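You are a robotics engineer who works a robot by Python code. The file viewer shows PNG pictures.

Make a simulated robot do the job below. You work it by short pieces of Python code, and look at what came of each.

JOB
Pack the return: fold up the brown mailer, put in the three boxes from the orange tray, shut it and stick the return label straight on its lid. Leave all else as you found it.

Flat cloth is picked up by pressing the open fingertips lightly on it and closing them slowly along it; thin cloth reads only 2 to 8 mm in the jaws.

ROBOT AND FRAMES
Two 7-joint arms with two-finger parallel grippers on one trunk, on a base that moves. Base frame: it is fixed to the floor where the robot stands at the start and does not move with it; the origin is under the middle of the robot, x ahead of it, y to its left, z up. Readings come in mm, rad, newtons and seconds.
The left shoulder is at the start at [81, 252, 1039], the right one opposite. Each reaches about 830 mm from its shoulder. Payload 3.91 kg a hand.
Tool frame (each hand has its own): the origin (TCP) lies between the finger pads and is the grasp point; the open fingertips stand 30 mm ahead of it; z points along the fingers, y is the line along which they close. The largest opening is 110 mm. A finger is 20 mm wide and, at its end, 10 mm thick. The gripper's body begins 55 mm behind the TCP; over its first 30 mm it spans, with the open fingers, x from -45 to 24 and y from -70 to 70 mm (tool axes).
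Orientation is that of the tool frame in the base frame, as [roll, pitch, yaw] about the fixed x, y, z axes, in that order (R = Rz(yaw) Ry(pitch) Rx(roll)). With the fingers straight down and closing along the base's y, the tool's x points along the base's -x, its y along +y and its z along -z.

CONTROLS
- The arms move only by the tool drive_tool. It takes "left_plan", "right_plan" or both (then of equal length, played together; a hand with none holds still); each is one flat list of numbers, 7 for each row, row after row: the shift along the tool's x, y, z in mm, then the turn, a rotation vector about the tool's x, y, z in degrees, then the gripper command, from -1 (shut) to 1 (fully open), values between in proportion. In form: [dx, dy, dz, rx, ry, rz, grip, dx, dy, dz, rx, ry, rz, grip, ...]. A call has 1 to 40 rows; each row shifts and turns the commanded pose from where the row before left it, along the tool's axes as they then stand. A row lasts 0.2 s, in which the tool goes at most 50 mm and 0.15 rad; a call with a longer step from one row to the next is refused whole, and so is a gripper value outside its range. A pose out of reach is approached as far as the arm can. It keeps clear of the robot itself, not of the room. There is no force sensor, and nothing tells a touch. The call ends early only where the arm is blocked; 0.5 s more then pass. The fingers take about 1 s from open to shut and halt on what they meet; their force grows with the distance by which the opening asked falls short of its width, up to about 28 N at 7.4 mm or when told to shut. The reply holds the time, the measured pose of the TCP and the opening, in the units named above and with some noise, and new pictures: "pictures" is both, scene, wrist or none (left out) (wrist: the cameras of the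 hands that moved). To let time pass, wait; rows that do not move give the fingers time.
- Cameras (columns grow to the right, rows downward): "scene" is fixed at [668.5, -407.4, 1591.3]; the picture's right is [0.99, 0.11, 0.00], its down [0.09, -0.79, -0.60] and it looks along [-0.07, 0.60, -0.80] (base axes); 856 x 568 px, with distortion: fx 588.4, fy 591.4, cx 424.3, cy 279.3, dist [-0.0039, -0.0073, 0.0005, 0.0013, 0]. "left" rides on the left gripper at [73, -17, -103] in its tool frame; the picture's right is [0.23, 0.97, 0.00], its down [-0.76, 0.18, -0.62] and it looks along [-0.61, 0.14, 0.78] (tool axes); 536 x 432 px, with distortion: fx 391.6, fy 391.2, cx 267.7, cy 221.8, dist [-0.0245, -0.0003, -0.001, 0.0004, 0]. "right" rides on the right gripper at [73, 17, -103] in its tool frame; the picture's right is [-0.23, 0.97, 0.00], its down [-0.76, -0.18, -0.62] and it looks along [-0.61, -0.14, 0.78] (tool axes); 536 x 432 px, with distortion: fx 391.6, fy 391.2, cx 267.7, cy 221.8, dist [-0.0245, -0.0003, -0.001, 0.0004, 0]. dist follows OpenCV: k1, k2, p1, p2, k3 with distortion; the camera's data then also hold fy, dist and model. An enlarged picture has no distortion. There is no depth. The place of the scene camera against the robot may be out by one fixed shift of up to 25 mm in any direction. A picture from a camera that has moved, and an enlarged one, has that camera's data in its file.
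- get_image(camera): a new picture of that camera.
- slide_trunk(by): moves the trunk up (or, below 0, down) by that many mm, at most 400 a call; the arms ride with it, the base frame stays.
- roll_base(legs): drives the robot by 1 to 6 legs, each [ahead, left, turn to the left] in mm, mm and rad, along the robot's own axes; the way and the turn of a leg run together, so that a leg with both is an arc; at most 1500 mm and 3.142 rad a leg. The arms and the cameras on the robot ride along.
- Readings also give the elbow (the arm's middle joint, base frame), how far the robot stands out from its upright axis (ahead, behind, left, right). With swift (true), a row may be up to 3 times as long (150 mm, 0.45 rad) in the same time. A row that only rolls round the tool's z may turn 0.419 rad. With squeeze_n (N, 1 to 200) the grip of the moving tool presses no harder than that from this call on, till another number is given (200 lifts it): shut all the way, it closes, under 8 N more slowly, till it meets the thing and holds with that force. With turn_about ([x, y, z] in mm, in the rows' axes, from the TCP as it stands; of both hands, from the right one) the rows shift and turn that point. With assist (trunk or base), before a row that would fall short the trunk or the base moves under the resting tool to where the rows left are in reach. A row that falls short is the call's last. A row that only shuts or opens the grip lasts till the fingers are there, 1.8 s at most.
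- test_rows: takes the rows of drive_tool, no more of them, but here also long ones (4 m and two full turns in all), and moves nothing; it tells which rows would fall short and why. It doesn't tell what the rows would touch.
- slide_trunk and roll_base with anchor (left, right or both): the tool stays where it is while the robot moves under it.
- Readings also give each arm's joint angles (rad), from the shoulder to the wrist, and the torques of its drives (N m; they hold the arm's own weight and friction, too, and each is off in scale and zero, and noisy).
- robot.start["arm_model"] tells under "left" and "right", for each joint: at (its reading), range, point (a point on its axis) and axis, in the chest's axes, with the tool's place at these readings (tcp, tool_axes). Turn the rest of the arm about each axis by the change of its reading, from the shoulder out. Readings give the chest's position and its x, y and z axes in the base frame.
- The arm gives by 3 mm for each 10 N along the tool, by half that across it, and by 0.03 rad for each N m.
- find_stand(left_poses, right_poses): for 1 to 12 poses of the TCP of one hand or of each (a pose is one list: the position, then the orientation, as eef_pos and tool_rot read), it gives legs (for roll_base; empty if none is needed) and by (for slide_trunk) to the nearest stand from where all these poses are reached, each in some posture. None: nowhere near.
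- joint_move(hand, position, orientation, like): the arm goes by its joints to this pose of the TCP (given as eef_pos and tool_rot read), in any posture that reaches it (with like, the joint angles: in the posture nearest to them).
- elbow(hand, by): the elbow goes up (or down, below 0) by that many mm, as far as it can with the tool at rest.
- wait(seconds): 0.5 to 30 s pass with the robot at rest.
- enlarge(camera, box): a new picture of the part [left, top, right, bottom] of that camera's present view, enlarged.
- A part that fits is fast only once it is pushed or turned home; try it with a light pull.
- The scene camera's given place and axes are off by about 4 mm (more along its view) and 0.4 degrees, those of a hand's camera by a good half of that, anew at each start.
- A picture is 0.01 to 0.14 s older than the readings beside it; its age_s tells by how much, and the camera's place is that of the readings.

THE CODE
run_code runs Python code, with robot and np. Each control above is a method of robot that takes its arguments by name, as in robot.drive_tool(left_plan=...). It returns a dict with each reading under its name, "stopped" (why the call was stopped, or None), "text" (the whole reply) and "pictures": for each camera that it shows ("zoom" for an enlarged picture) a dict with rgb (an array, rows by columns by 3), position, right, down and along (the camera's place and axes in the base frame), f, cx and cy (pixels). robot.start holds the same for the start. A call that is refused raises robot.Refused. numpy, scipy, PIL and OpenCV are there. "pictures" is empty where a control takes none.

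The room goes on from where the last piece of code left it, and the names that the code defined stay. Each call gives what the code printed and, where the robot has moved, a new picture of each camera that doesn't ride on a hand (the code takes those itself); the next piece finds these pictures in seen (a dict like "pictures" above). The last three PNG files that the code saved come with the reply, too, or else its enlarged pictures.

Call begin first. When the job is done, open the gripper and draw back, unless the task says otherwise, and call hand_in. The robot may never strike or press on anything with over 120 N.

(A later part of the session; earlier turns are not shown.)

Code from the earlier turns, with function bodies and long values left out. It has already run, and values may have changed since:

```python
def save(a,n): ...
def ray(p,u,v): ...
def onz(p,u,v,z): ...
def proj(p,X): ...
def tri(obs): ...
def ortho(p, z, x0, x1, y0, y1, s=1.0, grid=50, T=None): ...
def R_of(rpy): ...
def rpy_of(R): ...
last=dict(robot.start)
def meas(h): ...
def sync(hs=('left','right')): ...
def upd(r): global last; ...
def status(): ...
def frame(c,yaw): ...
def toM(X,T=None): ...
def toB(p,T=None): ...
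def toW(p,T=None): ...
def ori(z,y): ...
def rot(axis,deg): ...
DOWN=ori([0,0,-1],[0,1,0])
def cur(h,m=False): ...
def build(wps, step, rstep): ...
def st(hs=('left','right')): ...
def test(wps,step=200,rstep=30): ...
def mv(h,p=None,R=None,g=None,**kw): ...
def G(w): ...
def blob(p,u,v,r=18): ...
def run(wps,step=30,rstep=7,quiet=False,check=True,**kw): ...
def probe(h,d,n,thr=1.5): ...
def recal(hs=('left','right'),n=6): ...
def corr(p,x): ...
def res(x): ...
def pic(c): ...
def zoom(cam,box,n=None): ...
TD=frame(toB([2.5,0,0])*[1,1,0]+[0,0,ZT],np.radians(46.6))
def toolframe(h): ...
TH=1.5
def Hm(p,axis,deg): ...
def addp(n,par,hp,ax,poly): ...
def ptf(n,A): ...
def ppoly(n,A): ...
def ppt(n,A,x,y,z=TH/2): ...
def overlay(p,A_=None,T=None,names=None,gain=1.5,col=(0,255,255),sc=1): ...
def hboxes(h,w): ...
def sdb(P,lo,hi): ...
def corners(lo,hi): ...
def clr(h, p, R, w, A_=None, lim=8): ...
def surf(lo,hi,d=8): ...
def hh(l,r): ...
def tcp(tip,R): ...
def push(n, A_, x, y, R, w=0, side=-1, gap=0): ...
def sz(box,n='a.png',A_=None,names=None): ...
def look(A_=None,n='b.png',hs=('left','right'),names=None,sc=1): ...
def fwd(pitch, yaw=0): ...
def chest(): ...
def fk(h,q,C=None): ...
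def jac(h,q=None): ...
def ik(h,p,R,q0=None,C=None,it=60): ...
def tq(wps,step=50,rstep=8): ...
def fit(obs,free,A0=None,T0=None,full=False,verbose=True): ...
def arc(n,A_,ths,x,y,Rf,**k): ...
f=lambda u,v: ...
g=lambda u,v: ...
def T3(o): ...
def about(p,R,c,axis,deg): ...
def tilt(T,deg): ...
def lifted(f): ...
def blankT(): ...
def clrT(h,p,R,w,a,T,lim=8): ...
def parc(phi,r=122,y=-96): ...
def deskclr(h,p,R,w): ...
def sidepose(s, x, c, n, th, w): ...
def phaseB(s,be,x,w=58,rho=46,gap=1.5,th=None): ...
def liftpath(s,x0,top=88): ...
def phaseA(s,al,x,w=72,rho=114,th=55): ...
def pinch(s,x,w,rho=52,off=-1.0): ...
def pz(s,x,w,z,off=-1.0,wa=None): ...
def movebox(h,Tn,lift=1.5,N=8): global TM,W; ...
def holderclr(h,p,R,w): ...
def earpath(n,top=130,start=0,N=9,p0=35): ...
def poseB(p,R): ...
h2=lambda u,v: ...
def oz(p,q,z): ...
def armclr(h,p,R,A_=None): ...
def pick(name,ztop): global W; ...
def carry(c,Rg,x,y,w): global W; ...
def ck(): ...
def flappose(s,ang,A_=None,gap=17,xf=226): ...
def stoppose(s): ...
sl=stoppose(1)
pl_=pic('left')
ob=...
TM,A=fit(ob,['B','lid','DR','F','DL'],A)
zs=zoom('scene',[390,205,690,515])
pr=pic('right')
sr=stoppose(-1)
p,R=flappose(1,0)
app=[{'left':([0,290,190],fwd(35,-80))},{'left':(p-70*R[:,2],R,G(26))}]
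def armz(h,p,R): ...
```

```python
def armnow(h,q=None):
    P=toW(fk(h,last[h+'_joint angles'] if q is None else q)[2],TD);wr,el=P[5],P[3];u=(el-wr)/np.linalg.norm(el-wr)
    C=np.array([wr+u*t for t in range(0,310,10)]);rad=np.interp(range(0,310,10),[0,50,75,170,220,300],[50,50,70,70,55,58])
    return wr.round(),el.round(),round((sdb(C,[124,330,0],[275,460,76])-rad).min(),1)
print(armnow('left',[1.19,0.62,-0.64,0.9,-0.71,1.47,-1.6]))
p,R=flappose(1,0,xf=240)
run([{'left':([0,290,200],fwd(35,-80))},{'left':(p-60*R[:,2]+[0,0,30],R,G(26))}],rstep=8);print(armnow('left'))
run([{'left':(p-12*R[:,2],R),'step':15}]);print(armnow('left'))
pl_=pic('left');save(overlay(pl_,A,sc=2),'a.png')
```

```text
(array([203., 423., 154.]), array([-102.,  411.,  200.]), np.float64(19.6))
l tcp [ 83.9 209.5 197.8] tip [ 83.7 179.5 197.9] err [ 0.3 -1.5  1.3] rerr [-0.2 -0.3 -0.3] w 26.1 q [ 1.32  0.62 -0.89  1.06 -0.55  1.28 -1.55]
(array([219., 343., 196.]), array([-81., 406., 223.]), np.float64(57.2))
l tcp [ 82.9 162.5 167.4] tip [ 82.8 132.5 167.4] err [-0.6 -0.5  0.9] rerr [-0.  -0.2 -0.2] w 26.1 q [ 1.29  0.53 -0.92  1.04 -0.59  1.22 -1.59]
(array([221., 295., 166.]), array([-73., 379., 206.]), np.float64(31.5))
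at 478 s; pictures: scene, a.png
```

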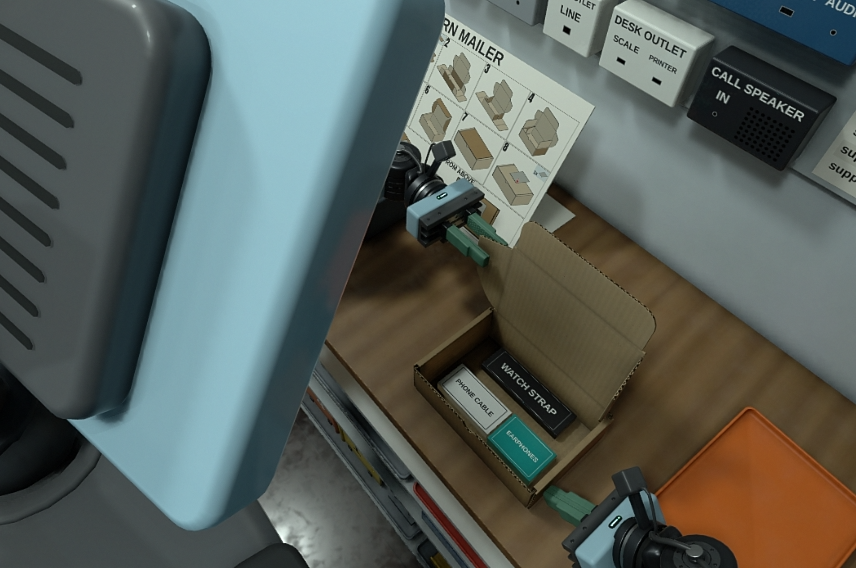

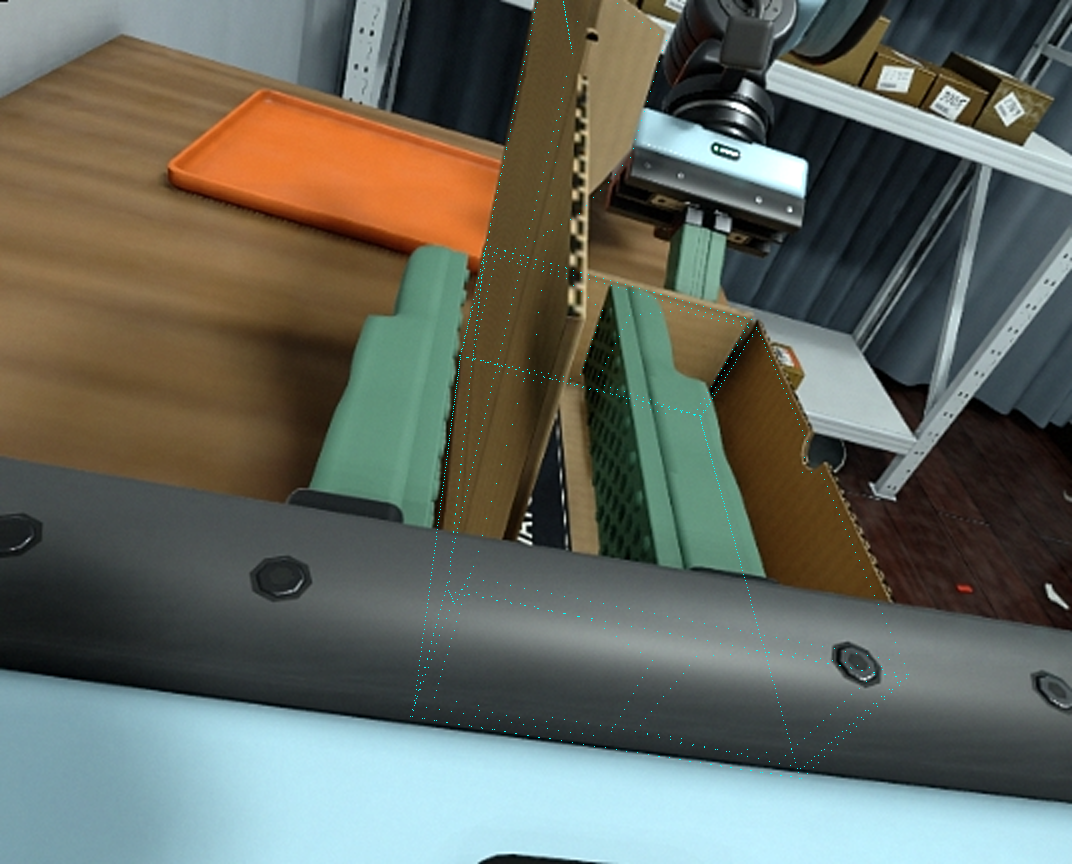

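```python
fp=lambda t:(flappose(1,t,xf=240)[0]+[-1,0,0],flappose(1,t,xf=240)[1])
run([{'left':fp(0),'step':6}]);mv('left',g=-1,squeeze_n=10)
run([{'left':fp(t)} for t in np.linspace(0,66,10)[1:]],rstep=8)
run([{'left':fp(t)} for t in np.linspace(66,124,9)[1:]],rstep=8)
pl_=pic('left');save(overlay(pl_,dict(A,DL=124),sc=1.5),'a.png')
run([{'left':fp(t)} for t in np.linspace(124,86,6)[1:]],rstep=8)
mv('left',g=G(36))
p,R=cur('left');run([{'left':(p-25*R[:,2],R),'step':12}])
pl_=pic('left');save(overlay(pl_,dict(A,DL=84),sc=2),'b.png')
```

```text
l tcp [ 82.3 150.4 166.4] tip [ 82.1 120.4 166.4] err [-0.3 -0.6 -0.1] rerr [-0.  -0.3 -0.2] w 26.1 q [ 1.29  0.52 -0.92  1.06 -0.6   1.19 -1.58]
l tcp [ 82.2 150.3 166.5] tip [ 82.1 120.3 166.5] err [-0.4 -0.7  0. ] rerr [-0.  -0.1 -0.2] w 2.3 q [ 1.29  0.52 -0.92  1.06 -0.6   1.19 -1.58]
l tcp [ 39.5 124.6 172.2] tip [ 66.9 112.4 170.5] err [-0.2  1.4  3. ] rerr [-0.1 -0.2  0.1] w 2.3 q [ 1.27  0.72 -1.4   2.02 -0.55 -0.87 -1.53]
l tcp [ 44.2  77.7 170.4] tip [ 69.   94.6 169. ] err [0.5 0.  1.4] rerr [ 0.1 -0.3  0.3] w 2.3 q [ 1.18  0.   -1.24  1.49 -0.83 -1.89 -1.77]
l tcp [ 36.2 106.4 170.7] tip [ 66.  104.4 168.9] err [ 0.4 -0.9  1.2] rerr [-0.1 -0.2  0.2] w 2.3 q [ 1.09  0.46 -1.22  1.98 -0.63 -1.27 -1.78]
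l tcp [ 35.7 106.5 171.2] tip [ 65.6 104.5 169.4] err [-0.1 -0.8  1.7] rerr [-0.1 -0.2  0.3] w 35.6 q [ 1.09  0.46 -1.22  1.98 -0.63 -1.27 -1.78]
l tcp [ 11.7 108.3 172.9] tip [ 41.5 106.2 171.1] err [ 0.8 -0.7  1.8] rerr [-0.  -0.2 -0.1] w 35.6 q [ 1.05  0.47 -1.23  2.06 -0.66 -1.32 -1.8 ]
at 488 s; pictures: scene, a.png, b.png
```

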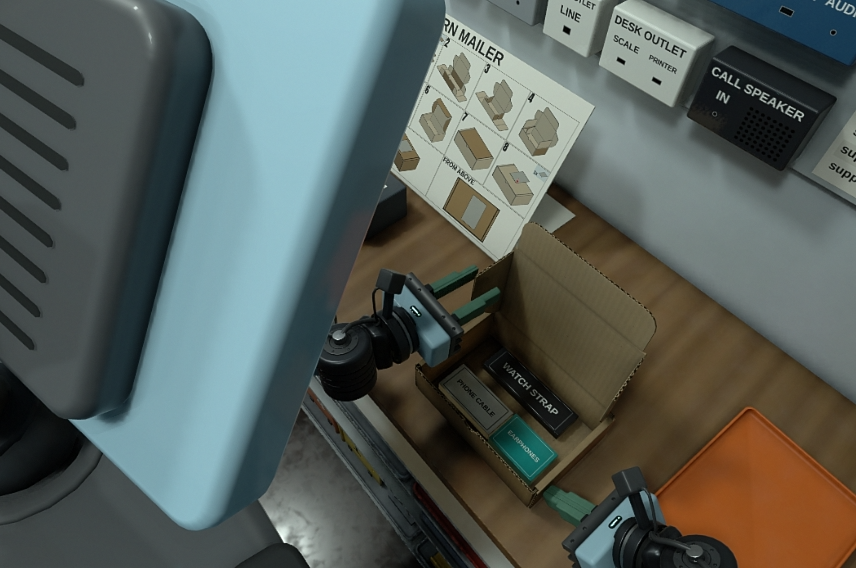

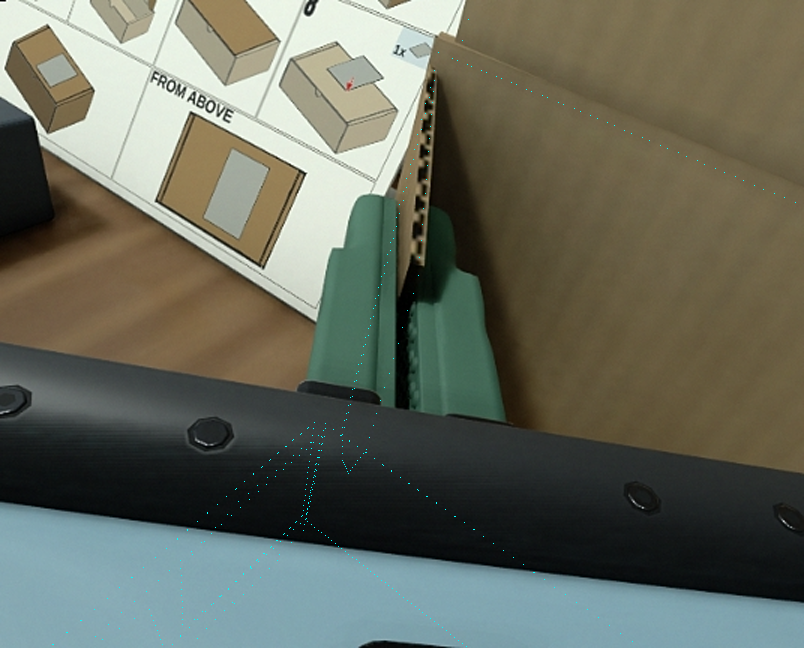

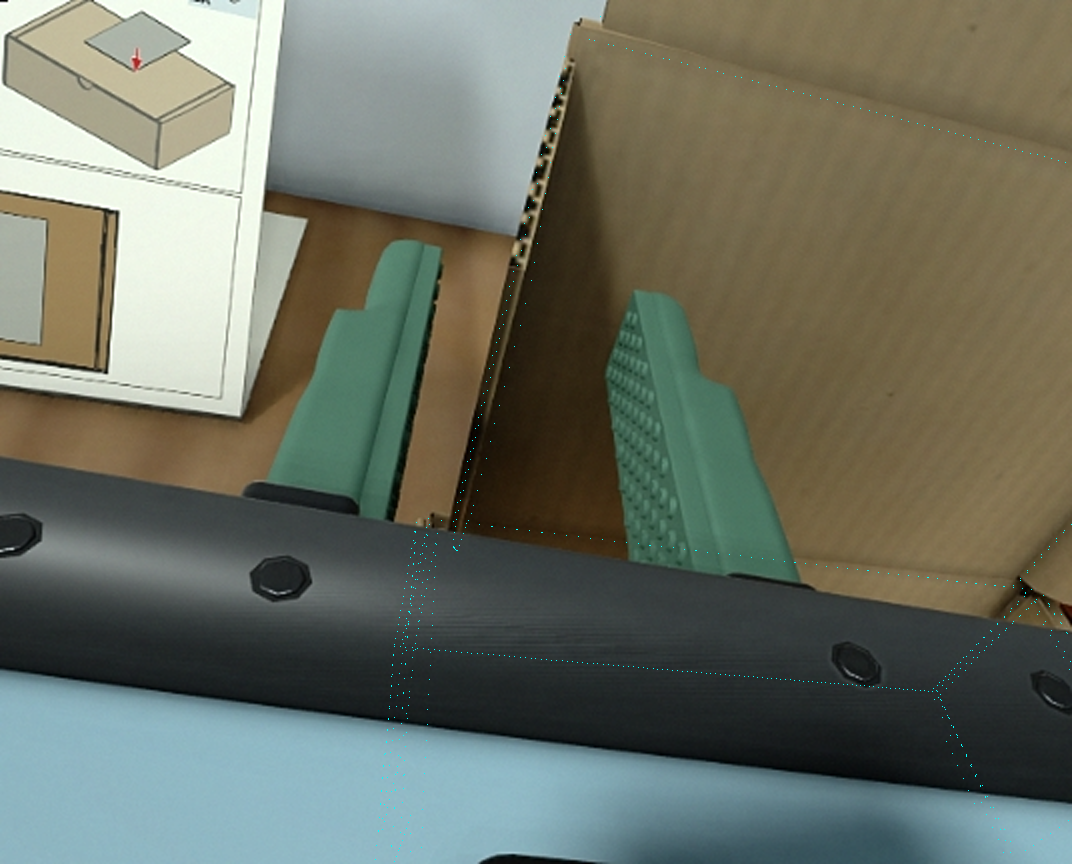

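```python
A['DL']=82
p,R=cur('left');run([{'left':(p-45*R[:,2],R),'right':(sr[0]+[0,-50,30],None)}])
RB=fwd(28,102);pb=push('B',A,74+46,-66,RB)
print(pb,clr('right',pb,RB,0,A,15),[clr('right',pb,RB,0,dict(A,lid=t),15) for t in (30,60,87)])
def tuckpose(ang,A_=None,gap=15,y=-40):
    a=dict(A if A_ is None else A_,T=ang);T=ptf('T',a)
    z=-T[:3,0];x=np.array([0,-1.,0]);R=np.stack([x,np.cross(z,x),z],1)
    return tcp(toB([284.5+gap,y,TH/2],T),R),R
for t in (0,45,95): p,R=tuckpose(t);print(t,p.round(0),clr('left',p,R,2,dict(A,T=t),15),hh((p,R,2),(pb,RB,0)))
appR=[{'right':([60,-230,110],fwd(35,98))},{'right':(pb+[25,-50,20],RB)},{'right':(pb+[8,0,0],RB)}]
print(tq(appR))
p,R=tuckpose(0)
appL=[{'left':([-60,100,250],fwd(45,0))},{'left':([-20,40,340],rot('z',100)@DOWN,G(26))},{'left':(p+[0,0,70],R)}]
print(tq(appL+[{'left':(p,R)}]+[{'left':tuckpose(t)} for t in range(16,97,16)]))
```

```text
l tcp [-32.4 111.4 176. ] tip [ -2.6 109.3 174.2] err [ 1.5 -0.7  2. ] rerr [-0.1 -0.2 -0.1] w 35.6 q [ 0.99  0.49 -1.26  2.19 -0.72 -1.41 -1.84]
r tcp [ -49.9 -199.5   81.2] tip [ -49.9 -176.5   61.9] err [ 0.1 -1.  -0.1] rerr [ 0.1 -0.1 -0. ] w 0.0 q [ 1.97  1.02 -2.13  1.69 -0.53  0.74 -1.66]
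[ 93.028 -91.91   60.245] {'B': ('fin-', 0.0), 'lid': ('fin-', -0.2), 'eBR': ('fin-', 4.8), 'SR': ('fin-', 7.9), 'tR': ('fin-', 10.2), 'IR': ('fin-', 10.2), 'DR': ('fin-', 2.4)} [{'B': ('fin-', 0.0), 'lid': ('fin-', -0.2), 'eBR': ('fin-', 4.8), 'SR': ('fin-', 7.9), 'tR': ('fin-', 10.2), 'IR': ('fin-', 10.2), 'DR': ('fin-', 3.4)}, {'B': ('fin-', 0.0), 'lid': ('fin-', -0.2), 'eBR': ('fin-', 4.8), 'SR': ('fin-', 7.9), 'tR': ('fin-', 10.2), 'IR': ('fin-', 10.2), 'DR': ('fin-', 3.8)}, {'B': ('fin-', 0.0), 'lid': ('fin-', -0.2), 'eBR': ('fin-', 4.8), 'SR': ('fin-', 7.9), 'tR': ('fin-', 10.2), 'IR': ('fin-', 10.2), 'DR': ('fin-', 3.9)}]
0 [ 89. -40. 256.] {'T': ('tip+', 1.0)} (82.8, 'tip-', 'cam')
45 [ 57. -40. 245.] {'T': ('fin+', 1.0)} (85.9, 'tip+', 'cam')
95 [ 41. -40. 210.] {'lid': ('tip+', 14.0), 'T': ('fin-', 1.0)} (81.6, 'tip+', 'cam')
right hand would fall short: row 6 (row 6: the arm is stretched; short by 29.0 mm and 0.035 rad; the last pose is in reach with the trunk moved by -100.0 mm; with assist the robot looks for a place from which the rows are in reach)
left hand would fall short: row 17, 18, 19, 20, 21, 22, 33, 34, 35 (row 17: joint 7 at its end (1 is at the shoulder); short by 6.0 mm and 0.087 rad; another posture of the arm reaches the last pose; with assist the robot looks for a place from which the rows are in reach)
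at 489 s; pictures: scene
```

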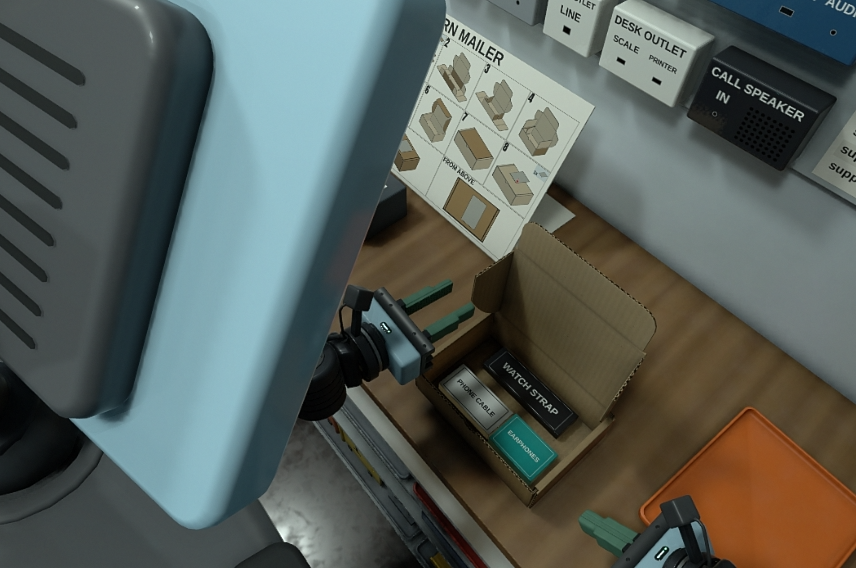

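```python
run([{'left':([-70,190,190],fwd(10,-20))}])
Rw=rot('y',-12)@DOWN;pw=tcp([-35,-111.8,35],Rw);print(clr('right',pw,Rw,28,A,15))
run([{'right':([-60,-190,150],fwd(70,90),G(28))},{'right':(pw+[-10,0,70],Rw)},{'right':(pw,Rw),'step':15}],rstep=8,squeeze_n=20)
mv('right',g=-1)
movebox('right',TD@frame([100,-50,0],0.0),N=5)
mv('right',g=G(30))
run([{'right':(pw+[-10,0,65],Rw)},{'right':([-30,-220,140],fwd(75,95))}],rstep=8)
RB=fwd(22,106);pb=push('B',A,74+42,-68,RB)
print(pb,clr('right',pb,RB,0,A,10),deskclr('right',pb,RB,0))
appR=[{'right':([60,-220,110],fwd(35,100),-1)},{'right':(pb+[18,-45,15],RB)},{'right':(pb+[8,0,0],RB)}]
print(tq(appR))
def tuckpose(ang,A_=None,gap=15,y=-40,sx=-1):
    a=dict(A if A_ is None else A_,T=ang);T=ptf('T',a)
    z=-T[:3,0];x=np.array([0,sx*1.,0]);R=np.stack([x,np.cross(z,x),z],1)
    return tcp(toB([284.5+gap,y,TH/2],T),R),R
for sx in (-1,1):
  for pre in ([{'left':([-60,100,250],fwd(45,0))}],[{'left':([0,200,220],fwd(20,-80))},{'left':([0,200,260],fwd(80,-90))}]):
    p,R=tuckpose(0,sx=sx)
    print(sx,len(pre),tq(pre+[{'left':([-20,40,340],R,G(26))},{'left':(p+[0,0,70],R)},{'left':(p,R)}]+[{'left':tuckpose(t,sx=sx)} for t in range(16,97,16)])[:150])
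```

```text
l tcp [-68.7 187.4 191.9] tip [-41.  177.3 186.7] err [ 1.3 -2.6  1.9] rerr [-0.3  0.1 -0. ] w 35.6 q [ 1.01  0.98 -1.22  2.48 -0.42 -1.07 -1.77]
{'eFR': ('tip-', 13.8), 'SR': ('fin-', 9.6), 'tR': ('fin-', 9.6), 'IR': ('tip+', 11.3)}
r tcp [ -41.3 -112.7   64.6] tip [ -35.2 -112.7   35.2] err [-0.  -0.9  0.3] rerr [-0.   0.3 -0.2] w 28.2 q [ 2.12  0.52 -2.18  1.9  -1.85  0.99 -1.67]
r tcp [ -41.4 -113.1   64.4] tip [ -35.4 -113.1   35. ] err [-0.2 -1.3  0.1] rerr [0.  0.4 0.2] w 9.1 q [ 2.12  0.52 -2.18  1.9  -1.85  0.99 -1.68]
r tcp [ -78.4 -104.9   65.1] tip [ -72.3 -104.8   35.7] err [ 0.3 -0.8  0.8] rerr [0.1 0.3 0.2] w 9.1 q [ 2.12  0.53 -2.18  2.04 -1.93  1.03 -1.54]
r tcp [ -40.9 -112.6   65.1] tip [ -34.8 -112.5   35.7] err [ 0.3 -0.8  0.8] rerr [0.1 0.3 0.2] w 30.2 q [ 2.12  0.53 -2.18  2.04 -1.93  1.02 -1.54]
r tcp [ -30.  -218.8  139.8] tip [ -30.7 -210.9  110.9] err [-0.   1.2 -0.2] rerr [ 0.3  0.1 -0.3] w 30.2 q [ 2.19  0.97 -2.06  1.94 -1.34  1.07 -0.82]
[ 94.912 -94.738  53.407] {'B': ('tip-', 0.2), 'lid': ('fin-', 4.6), 'eBR': ('fin-', 6.9), 'DR': ('fin-', 5.2)} (31.4, 'mot')
every row is in reach
-1 1 left hand would fall short: row 1, 2, 3, 4, 5, 6, 7, 8, 9, 10, 11, 12, 13 (row 1: joint 4 at its end (1 is at the shoulder); short by 6.0 mm and 0.035
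-1 2 left hand would fall short: row 23 (row 23: the arm would meet the robot's body; short by 21.0 mm and 0.0 rad; another posture of the arm reaches the 
1 1 left hand would fall short: row 1, 2, 3, 4, 5, 6, 7, 8, 9, 10, 11, 12, 13 (row 1: joint 4 at its end (1 is at the shoulder); short by 6.0 mm and 0.035
1 2 left hand would fall short: row 20, 21, 22, 23, 24, 25, 26, 27, 28, 29, 30, 31 (row 20: joint 6, 7 at its end (1 is at the shoulder); short by 17.0 mm
at 502 s; pictures: scene
```

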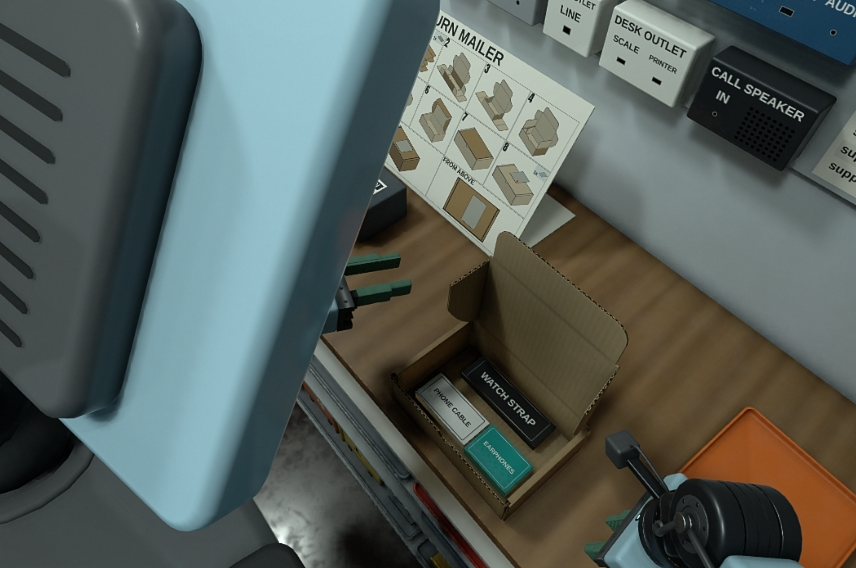

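```python
run(appR[:2],rstep=8)
zs=zoom('scene',[370,215,660,530]);save(overlay(zs,A,sc=1.5),'a.png')
run([{'left':([0,200,220],fwd(20,-80))},{'left':([20,200,250],fwd(85,-90),G(34))}],rstep=8)
for y in (-40,-10,20,50):
    p,R=tuckpose(0,y=y)
    print(y,tq([{'left':([p[0],150,p[2]+8],R)},{'left':(p+[0,0,8],R)},{'left':(p,R)}]+[{'left':tuckpose(t,y=y)} for t in range(8,97,8)])[:200])
```

```text
r tcp [ 111.6 -140.    68.3] tip [ 104.  -113.3   57. ] err [-1.3 -0.3 -0.1] rerr [-0.  -0.  -0.1] w 0.1 q [ 1.58  0.24 -1.65  0.24 -0.39  1.68 -2.05]
l tcp [ 20.  199.3 250.2] tip [ 20.2 196.6 220.3] err [ 0.  -0.7  0.2] rerr [-0.2 -0.4 -0.2] w 33.7 q [ 2.75  0.42 -2.5   1.78 -0.79  0.96 -0.79]
-40 every row is in reach
-10 every row is in reach
20 every row is in reach
50 every row is in reach
at 509 s; pictures: scene, a.png
```

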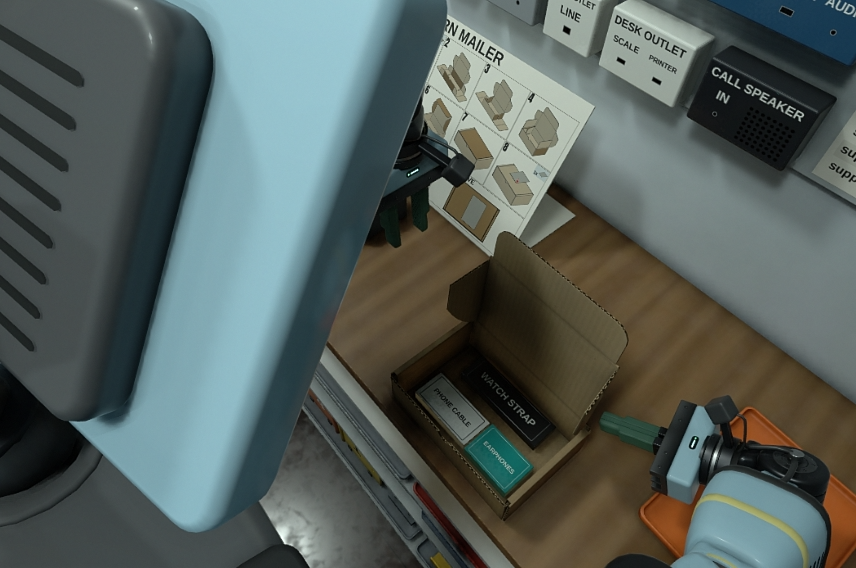

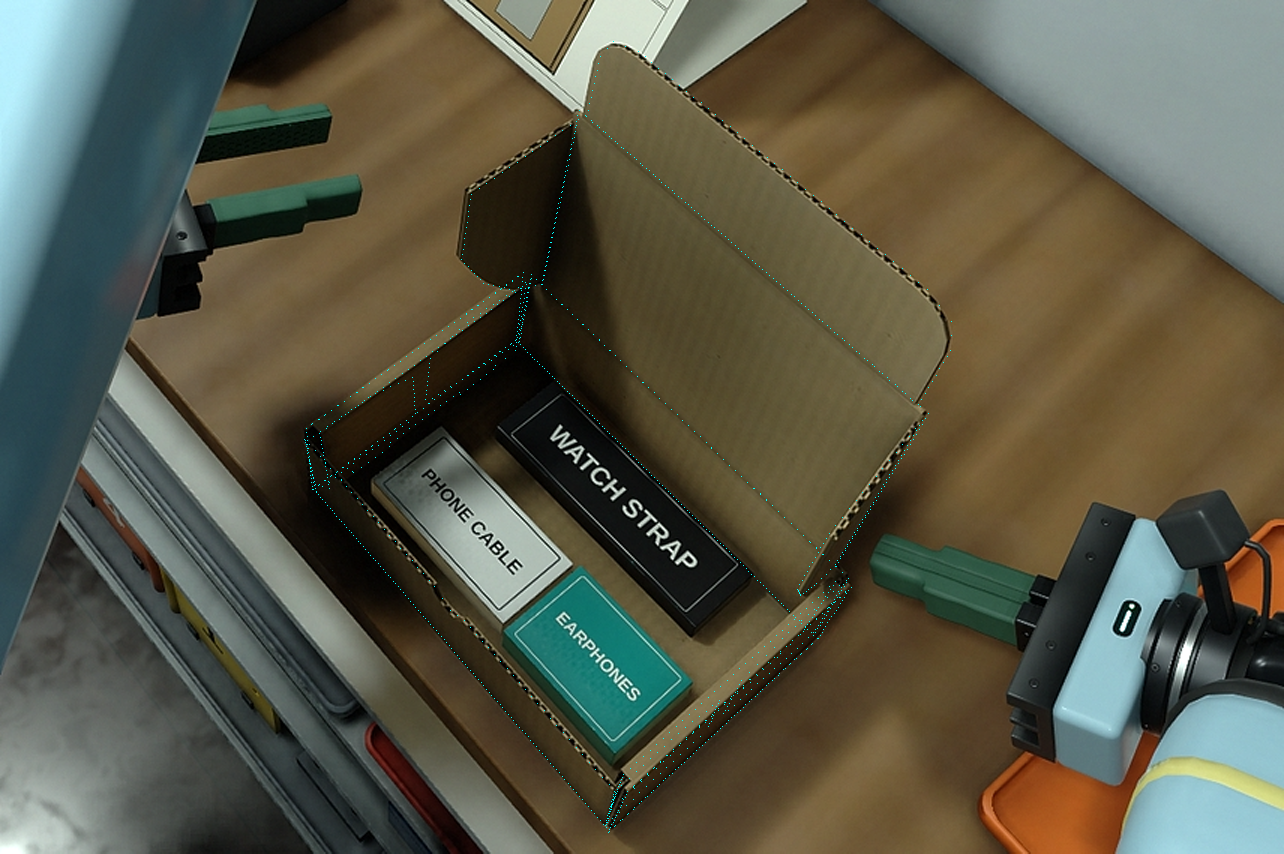

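```python
run([{'right':(pb+[8,0,0],RB),'step':15}])
p,R=tuckpose(0,y=-30)
run([{'left':([p[0],150,p[2]+8],R)}])
pl0=pic('left')
run([{'left':(p+[0,0,8],R),'step':20},{'left':(p,R)}])
pr=pic('right');pl_=pic('left');save(overlay(pr,A,sc=2),'a.png');save(overlay(pl_,A,sc=2),'b.png');save(overlay(pl0,A,sc=2),'c.png')
```

```text
r tcp [103.6 -94.3  53.3] tip [ 96.  -67.6  42. ] err [ 0.7  0.4 -0.1] rerr [-0.1  0.  -0.1] w 0.1 q [ 1.56  0.28 -1.63  0.47 -0.42  1.49 -1.99]
l tcp [ 87.9 149.  265.2] tip [ 86.1 148.9 235.3] err [-1.4 -1.   1.4] rerr [-0.3 -0.1 -0. ] w 33.7 q [ 2.47  0.28 -2.21  1.31 -0.9   1.34 -0.79]
l tcp [ 89.7 -29.5 256.6] tip [ 87.7 -29.6 226.7] err [0.3 0.5 0.8] rerr [-0.1 -0.   0.1] w 33.7 q [ 2.3  -0.2  -2.09  0.78 -0.86  1.47 -0.72]
at 515 s; pictures: scene, a.png, b.png, c.png
```

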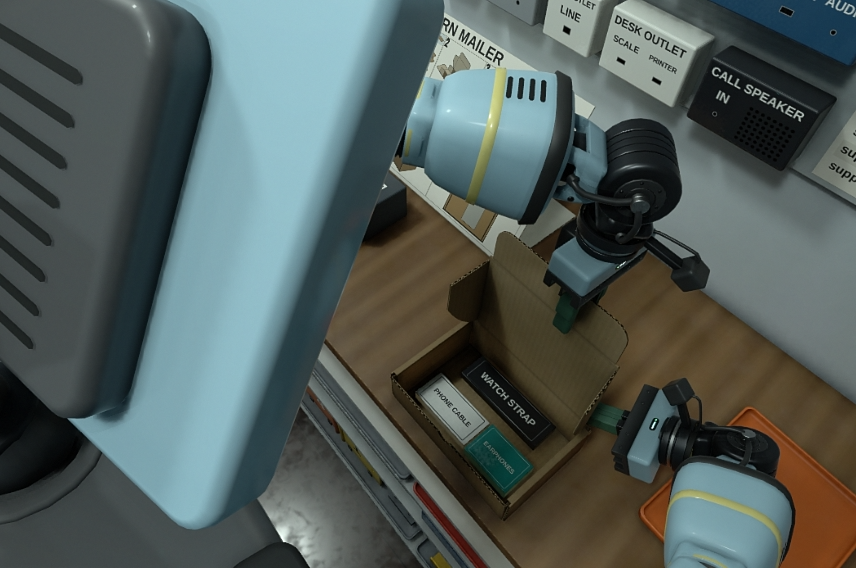

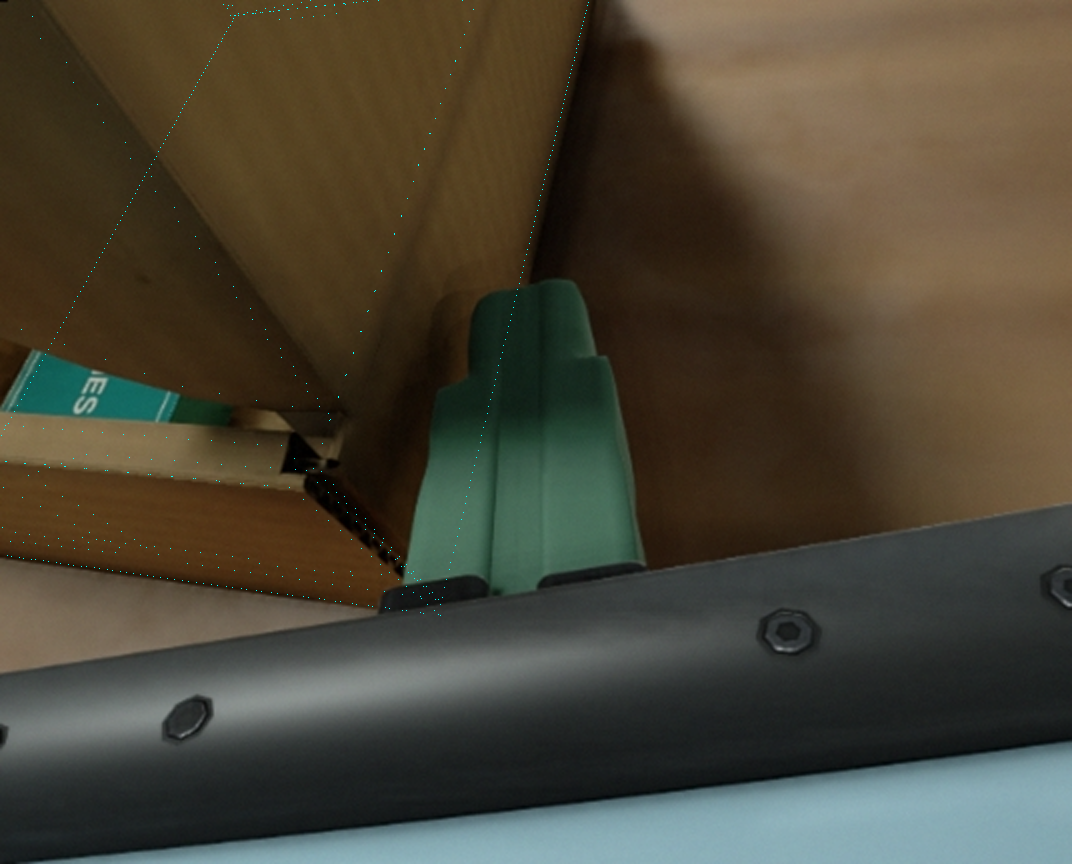

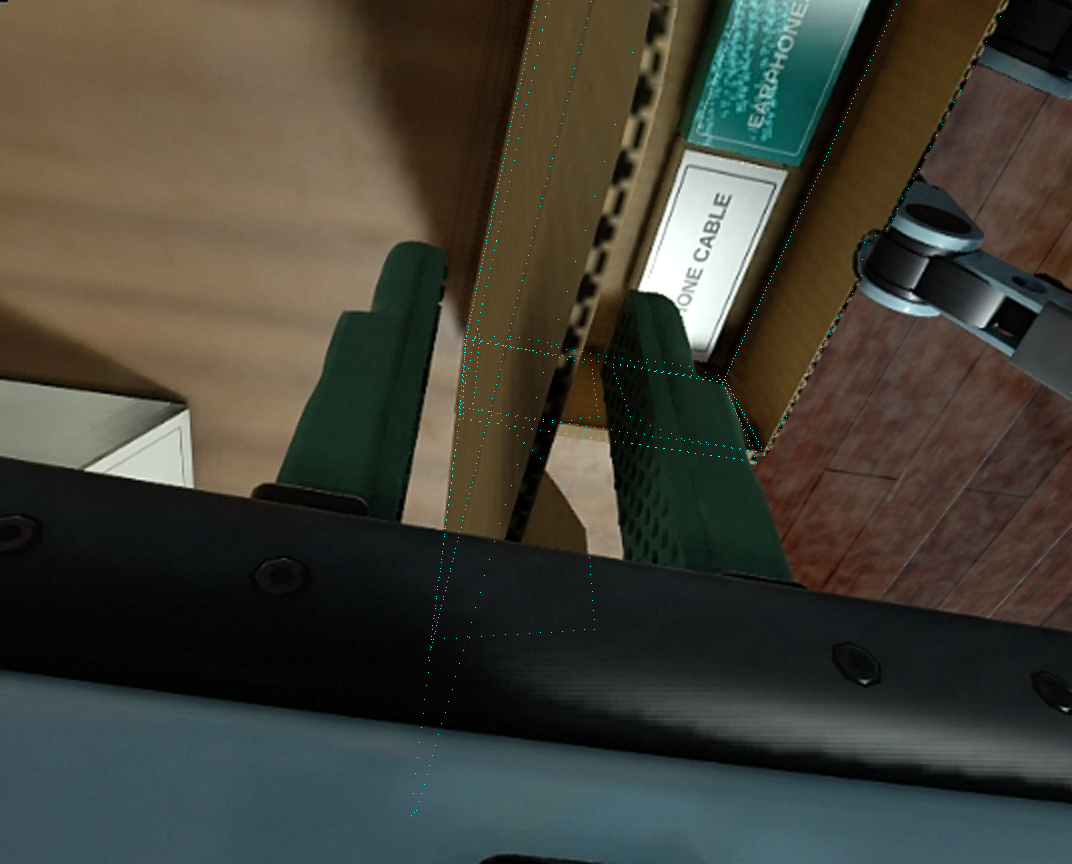

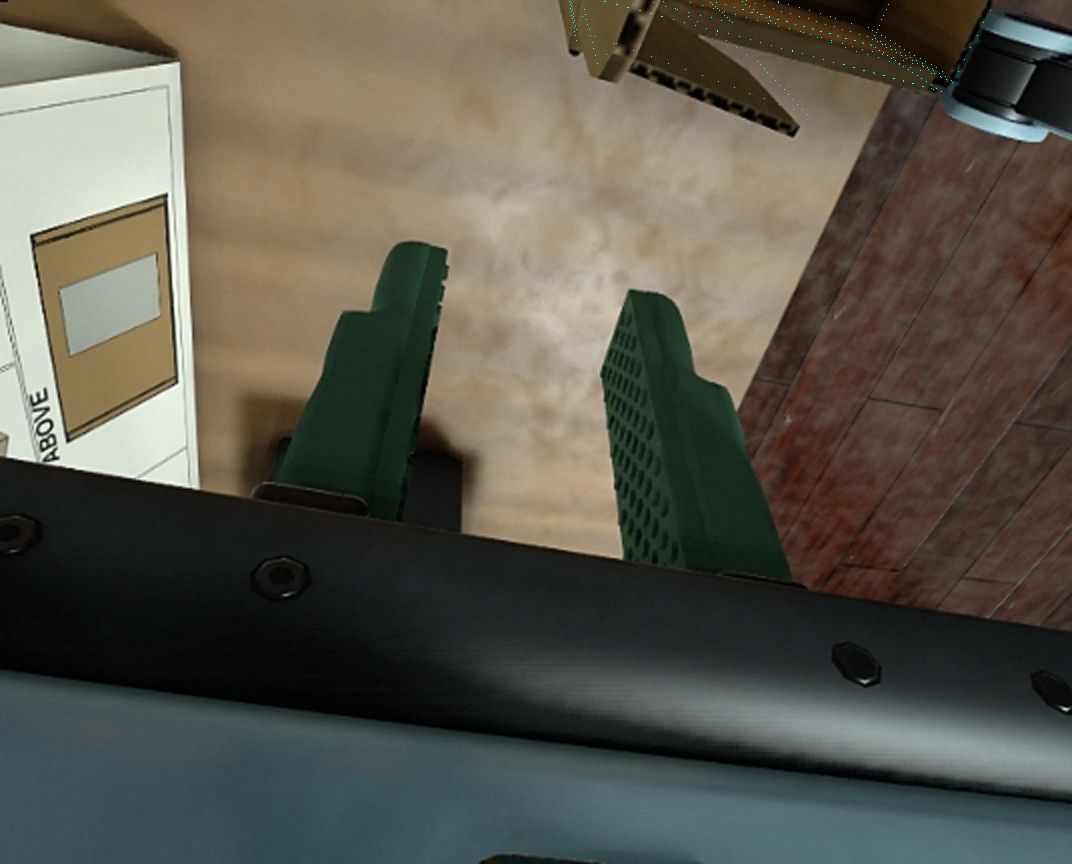

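```python
import inspect
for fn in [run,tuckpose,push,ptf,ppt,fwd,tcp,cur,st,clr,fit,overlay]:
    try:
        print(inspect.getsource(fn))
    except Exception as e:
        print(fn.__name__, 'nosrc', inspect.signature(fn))
print(A); print(TM); print(pb,RB)
st()
```

```text
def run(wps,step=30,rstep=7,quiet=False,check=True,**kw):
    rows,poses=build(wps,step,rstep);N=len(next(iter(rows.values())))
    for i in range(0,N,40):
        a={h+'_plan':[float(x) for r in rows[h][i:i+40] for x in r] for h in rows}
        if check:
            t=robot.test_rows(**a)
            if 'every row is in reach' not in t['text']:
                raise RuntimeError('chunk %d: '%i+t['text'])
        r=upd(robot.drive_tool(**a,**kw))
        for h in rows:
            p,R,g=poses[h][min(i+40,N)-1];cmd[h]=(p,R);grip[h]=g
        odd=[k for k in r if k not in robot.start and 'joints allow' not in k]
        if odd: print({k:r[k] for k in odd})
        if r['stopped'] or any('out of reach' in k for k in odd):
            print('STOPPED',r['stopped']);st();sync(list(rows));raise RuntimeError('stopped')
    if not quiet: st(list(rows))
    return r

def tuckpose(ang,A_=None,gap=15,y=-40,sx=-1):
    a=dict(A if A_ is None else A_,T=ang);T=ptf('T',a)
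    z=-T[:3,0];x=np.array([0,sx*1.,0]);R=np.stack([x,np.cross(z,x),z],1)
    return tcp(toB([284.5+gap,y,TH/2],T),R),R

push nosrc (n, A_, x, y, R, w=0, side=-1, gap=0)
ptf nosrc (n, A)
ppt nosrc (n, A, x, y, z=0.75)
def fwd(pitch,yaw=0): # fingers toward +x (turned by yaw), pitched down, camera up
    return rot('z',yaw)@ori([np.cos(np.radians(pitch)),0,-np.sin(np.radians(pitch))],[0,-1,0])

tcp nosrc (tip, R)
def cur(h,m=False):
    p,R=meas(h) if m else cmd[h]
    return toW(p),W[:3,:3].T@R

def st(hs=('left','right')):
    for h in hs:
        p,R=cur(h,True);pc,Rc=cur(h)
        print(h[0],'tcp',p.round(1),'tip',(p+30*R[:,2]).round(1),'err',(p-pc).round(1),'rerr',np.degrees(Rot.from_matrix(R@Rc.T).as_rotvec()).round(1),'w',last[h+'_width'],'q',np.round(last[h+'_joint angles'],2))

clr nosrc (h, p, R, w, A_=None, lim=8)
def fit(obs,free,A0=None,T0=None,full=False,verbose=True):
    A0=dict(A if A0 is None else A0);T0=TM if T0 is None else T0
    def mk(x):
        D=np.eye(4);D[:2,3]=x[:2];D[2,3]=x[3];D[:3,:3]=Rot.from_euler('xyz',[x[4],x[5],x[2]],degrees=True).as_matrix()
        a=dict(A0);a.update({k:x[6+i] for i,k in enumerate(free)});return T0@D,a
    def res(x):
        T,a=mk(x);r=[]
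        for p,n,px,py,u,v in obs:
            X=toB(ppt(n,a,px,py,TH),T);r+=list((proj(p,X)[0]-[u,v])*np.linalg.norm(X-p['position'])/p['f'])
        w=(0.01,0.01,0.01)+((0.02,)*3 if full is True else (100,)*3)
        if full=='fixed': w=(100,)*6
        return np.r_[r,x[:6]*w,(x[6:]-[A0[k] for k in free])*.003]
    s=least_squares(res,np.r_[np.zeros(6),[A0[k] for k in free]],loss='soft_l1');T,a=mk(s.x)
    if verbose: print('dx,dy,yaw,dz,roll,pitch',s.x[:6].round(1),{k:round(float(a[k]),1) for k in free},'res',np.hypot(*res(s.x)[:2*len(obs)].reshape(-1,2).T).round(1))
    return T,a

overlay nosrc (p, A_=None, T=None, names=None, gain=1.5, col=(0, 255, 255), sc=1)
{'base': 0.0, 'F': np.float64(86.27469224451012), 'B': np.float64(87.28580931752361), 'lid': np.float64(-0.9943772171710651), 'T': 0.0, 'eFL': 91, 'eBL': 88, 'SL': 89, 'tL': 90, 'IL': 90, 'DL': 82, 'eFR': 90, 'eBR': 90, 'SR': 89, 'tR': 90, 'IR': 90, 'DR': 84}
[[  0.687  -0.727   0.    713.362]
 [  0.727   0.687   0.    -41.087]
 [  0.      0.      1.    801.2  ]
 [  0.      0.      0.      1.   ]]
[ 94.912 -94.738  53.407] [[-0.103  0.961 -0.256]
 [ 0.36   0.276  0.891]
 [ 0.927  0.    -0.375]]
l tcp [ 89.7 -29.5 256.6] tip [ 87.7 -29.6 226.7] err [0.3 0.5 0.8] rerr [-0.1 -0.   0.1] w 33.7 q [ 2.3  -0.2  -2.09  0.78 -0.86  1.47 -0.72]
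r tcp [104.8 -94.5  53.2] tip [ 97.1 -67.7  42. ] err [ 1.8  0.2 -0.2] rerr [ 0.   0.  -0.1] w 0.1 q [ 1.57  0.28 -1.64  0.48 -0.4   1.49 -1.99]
at 515 s; pictures: none, as the robot has not moved
```

```python
mv('right',pb+np.array([1.,0,0]),RB,-1)
p0,R0=cur('left')
run([{'left':(p0,R0,-1),'n':1}],squeeze_n=15)
st()
p=pic('left');save(p,'l') if False else None
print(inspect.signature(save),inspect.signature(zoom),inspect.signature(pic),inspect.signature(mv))
overlay(p,A,TM)
z=zoom('scene',[370,150,660,530],'z')
```

```text
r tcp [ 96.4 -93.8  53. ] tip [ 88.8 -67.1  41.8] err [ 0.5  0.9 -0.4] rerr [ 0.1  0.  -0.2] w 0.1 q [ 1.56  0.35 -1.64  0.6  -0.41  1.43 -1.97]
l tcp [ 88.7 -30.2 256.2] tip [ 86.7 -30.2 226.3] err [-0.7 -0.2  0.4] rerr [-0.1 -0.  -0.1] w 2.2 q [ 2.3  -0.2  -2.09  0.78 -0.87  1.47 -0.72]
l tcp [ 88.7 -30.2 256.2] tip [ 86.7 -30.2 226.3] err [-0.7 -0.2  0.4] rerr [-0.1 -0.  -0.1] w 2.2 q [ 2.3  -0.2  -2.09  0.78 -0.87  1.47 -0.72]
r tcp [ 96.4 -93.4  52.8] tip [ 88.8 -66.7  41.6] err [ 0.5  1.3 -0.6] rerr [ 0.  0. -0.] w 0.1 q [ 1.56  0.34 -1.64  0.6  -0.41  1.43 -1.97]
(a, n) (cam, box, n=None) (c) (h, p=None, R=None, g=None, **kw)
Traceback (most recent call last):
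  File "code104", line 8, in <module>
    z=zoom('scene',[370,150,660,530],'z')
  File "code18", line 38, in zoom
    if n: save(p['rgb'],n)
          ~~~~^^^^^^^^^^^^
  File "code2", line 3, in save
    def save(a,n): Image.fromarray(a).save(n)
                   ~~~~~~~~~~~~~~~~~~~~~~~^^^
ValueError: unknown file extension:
at 517 s; pictures: scene, 770_zoom.png
```

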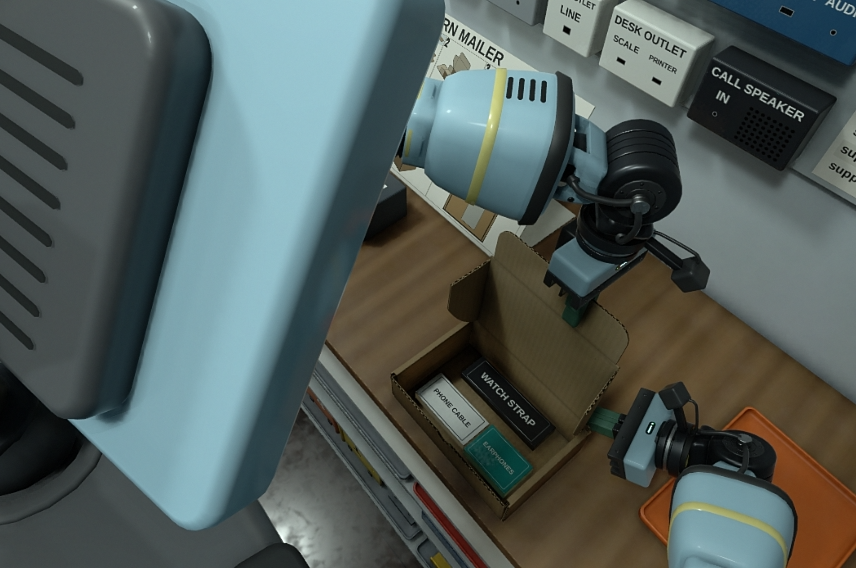

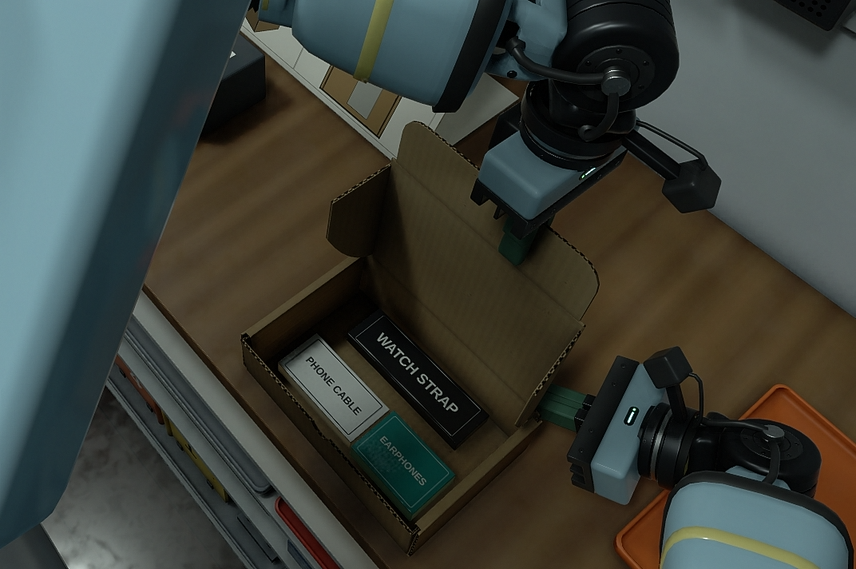

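```python
wps=[{'left':(*tuckpose(t,y=-30),-1)} for t in range(5,46,5)]
run(wps,squeeze_n=15)
z=zoom('scene',[370,150,660,530],'z.png')
save(pic('right')['rgb'],'r.png');save(pic('left')['rgb'],'l.png')
```

```text
l tcp [ 56.9 -31.5 246.8] tip [ 76.5 -31.8 224.1] err [ 0.1 -1.5  2.1] rerr [-0.5  0.5 -0.4] w 2.2 q [ 2.55 -0.09 -2.17  1.67 -1.78  1.01  0.3 ]
at 520 s; pictures: scene, z.png, r.png, l.png
```

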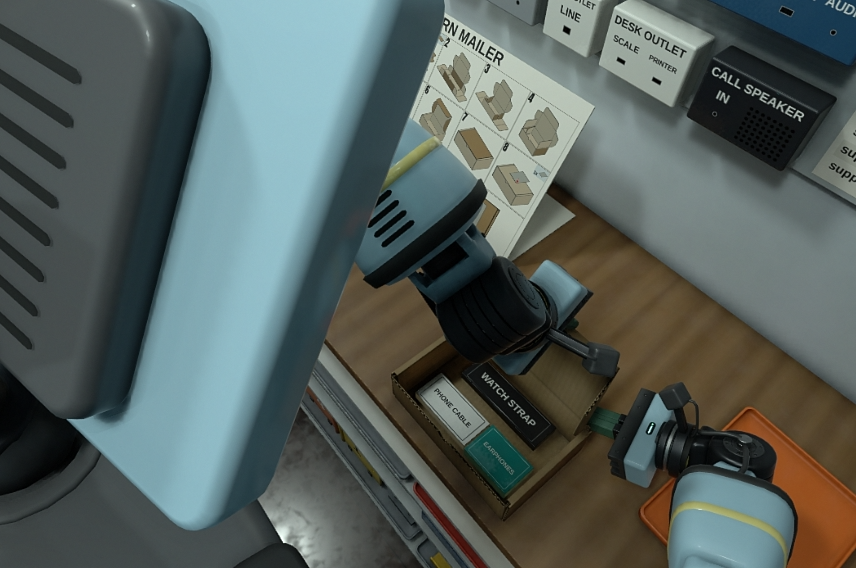

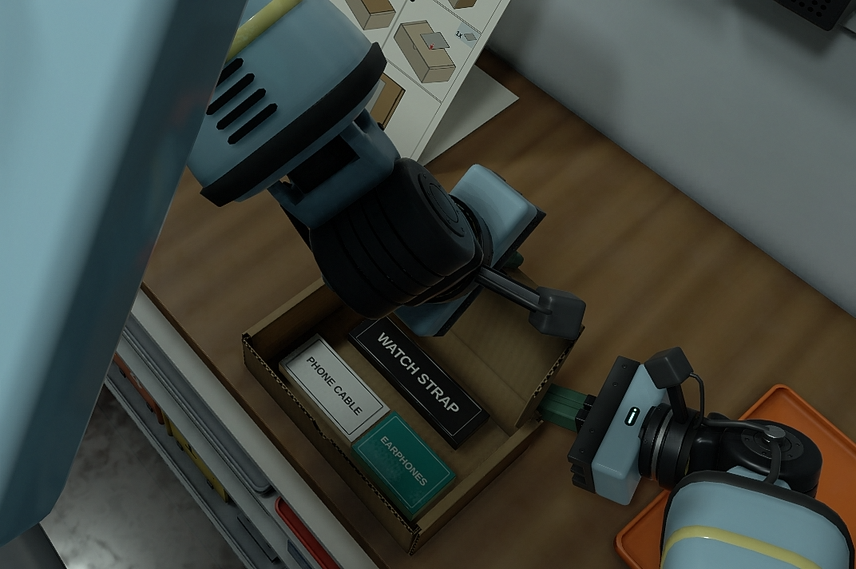

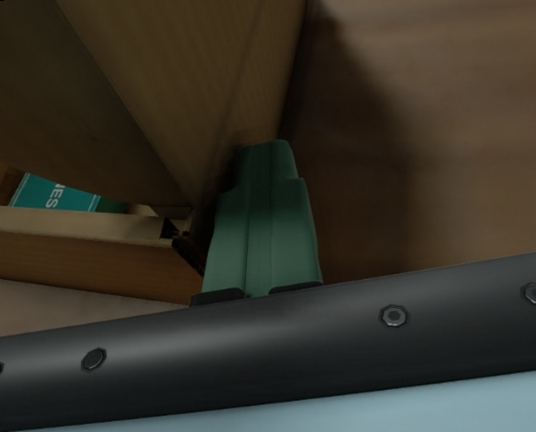

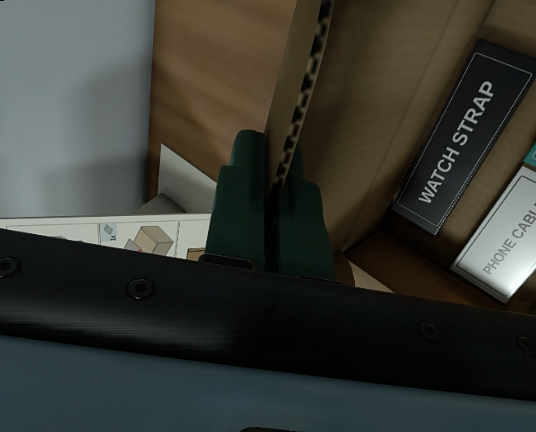

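```python
wps=[{'left':(*tuckpose(t,y=-30),-1)} for t in list(range(50,91,5))+[93]]
run(wps,squeeze_n=15)
z=zoom('scene',[370,150,660,530],'z.png')
save(pic('right')['rgb'],'r.png');pl=pic('left');overlay(pl,dict(A,T=93),TM);save(pl['rgb'],'l.png')
```

```text
l tcp [ 41.5 -30.9 212.9] tip [ 71.5 -31.  212.6] err [ 0.  -0.9  1.5] rerr [-0.1 -0.2 -0.2] w 2.2 q [ 2.22 -0.24 -2.32  1.79 -2.76  1.77  0.86]
at 522 s; pictures: scene, z.png, r.png, l.png
```

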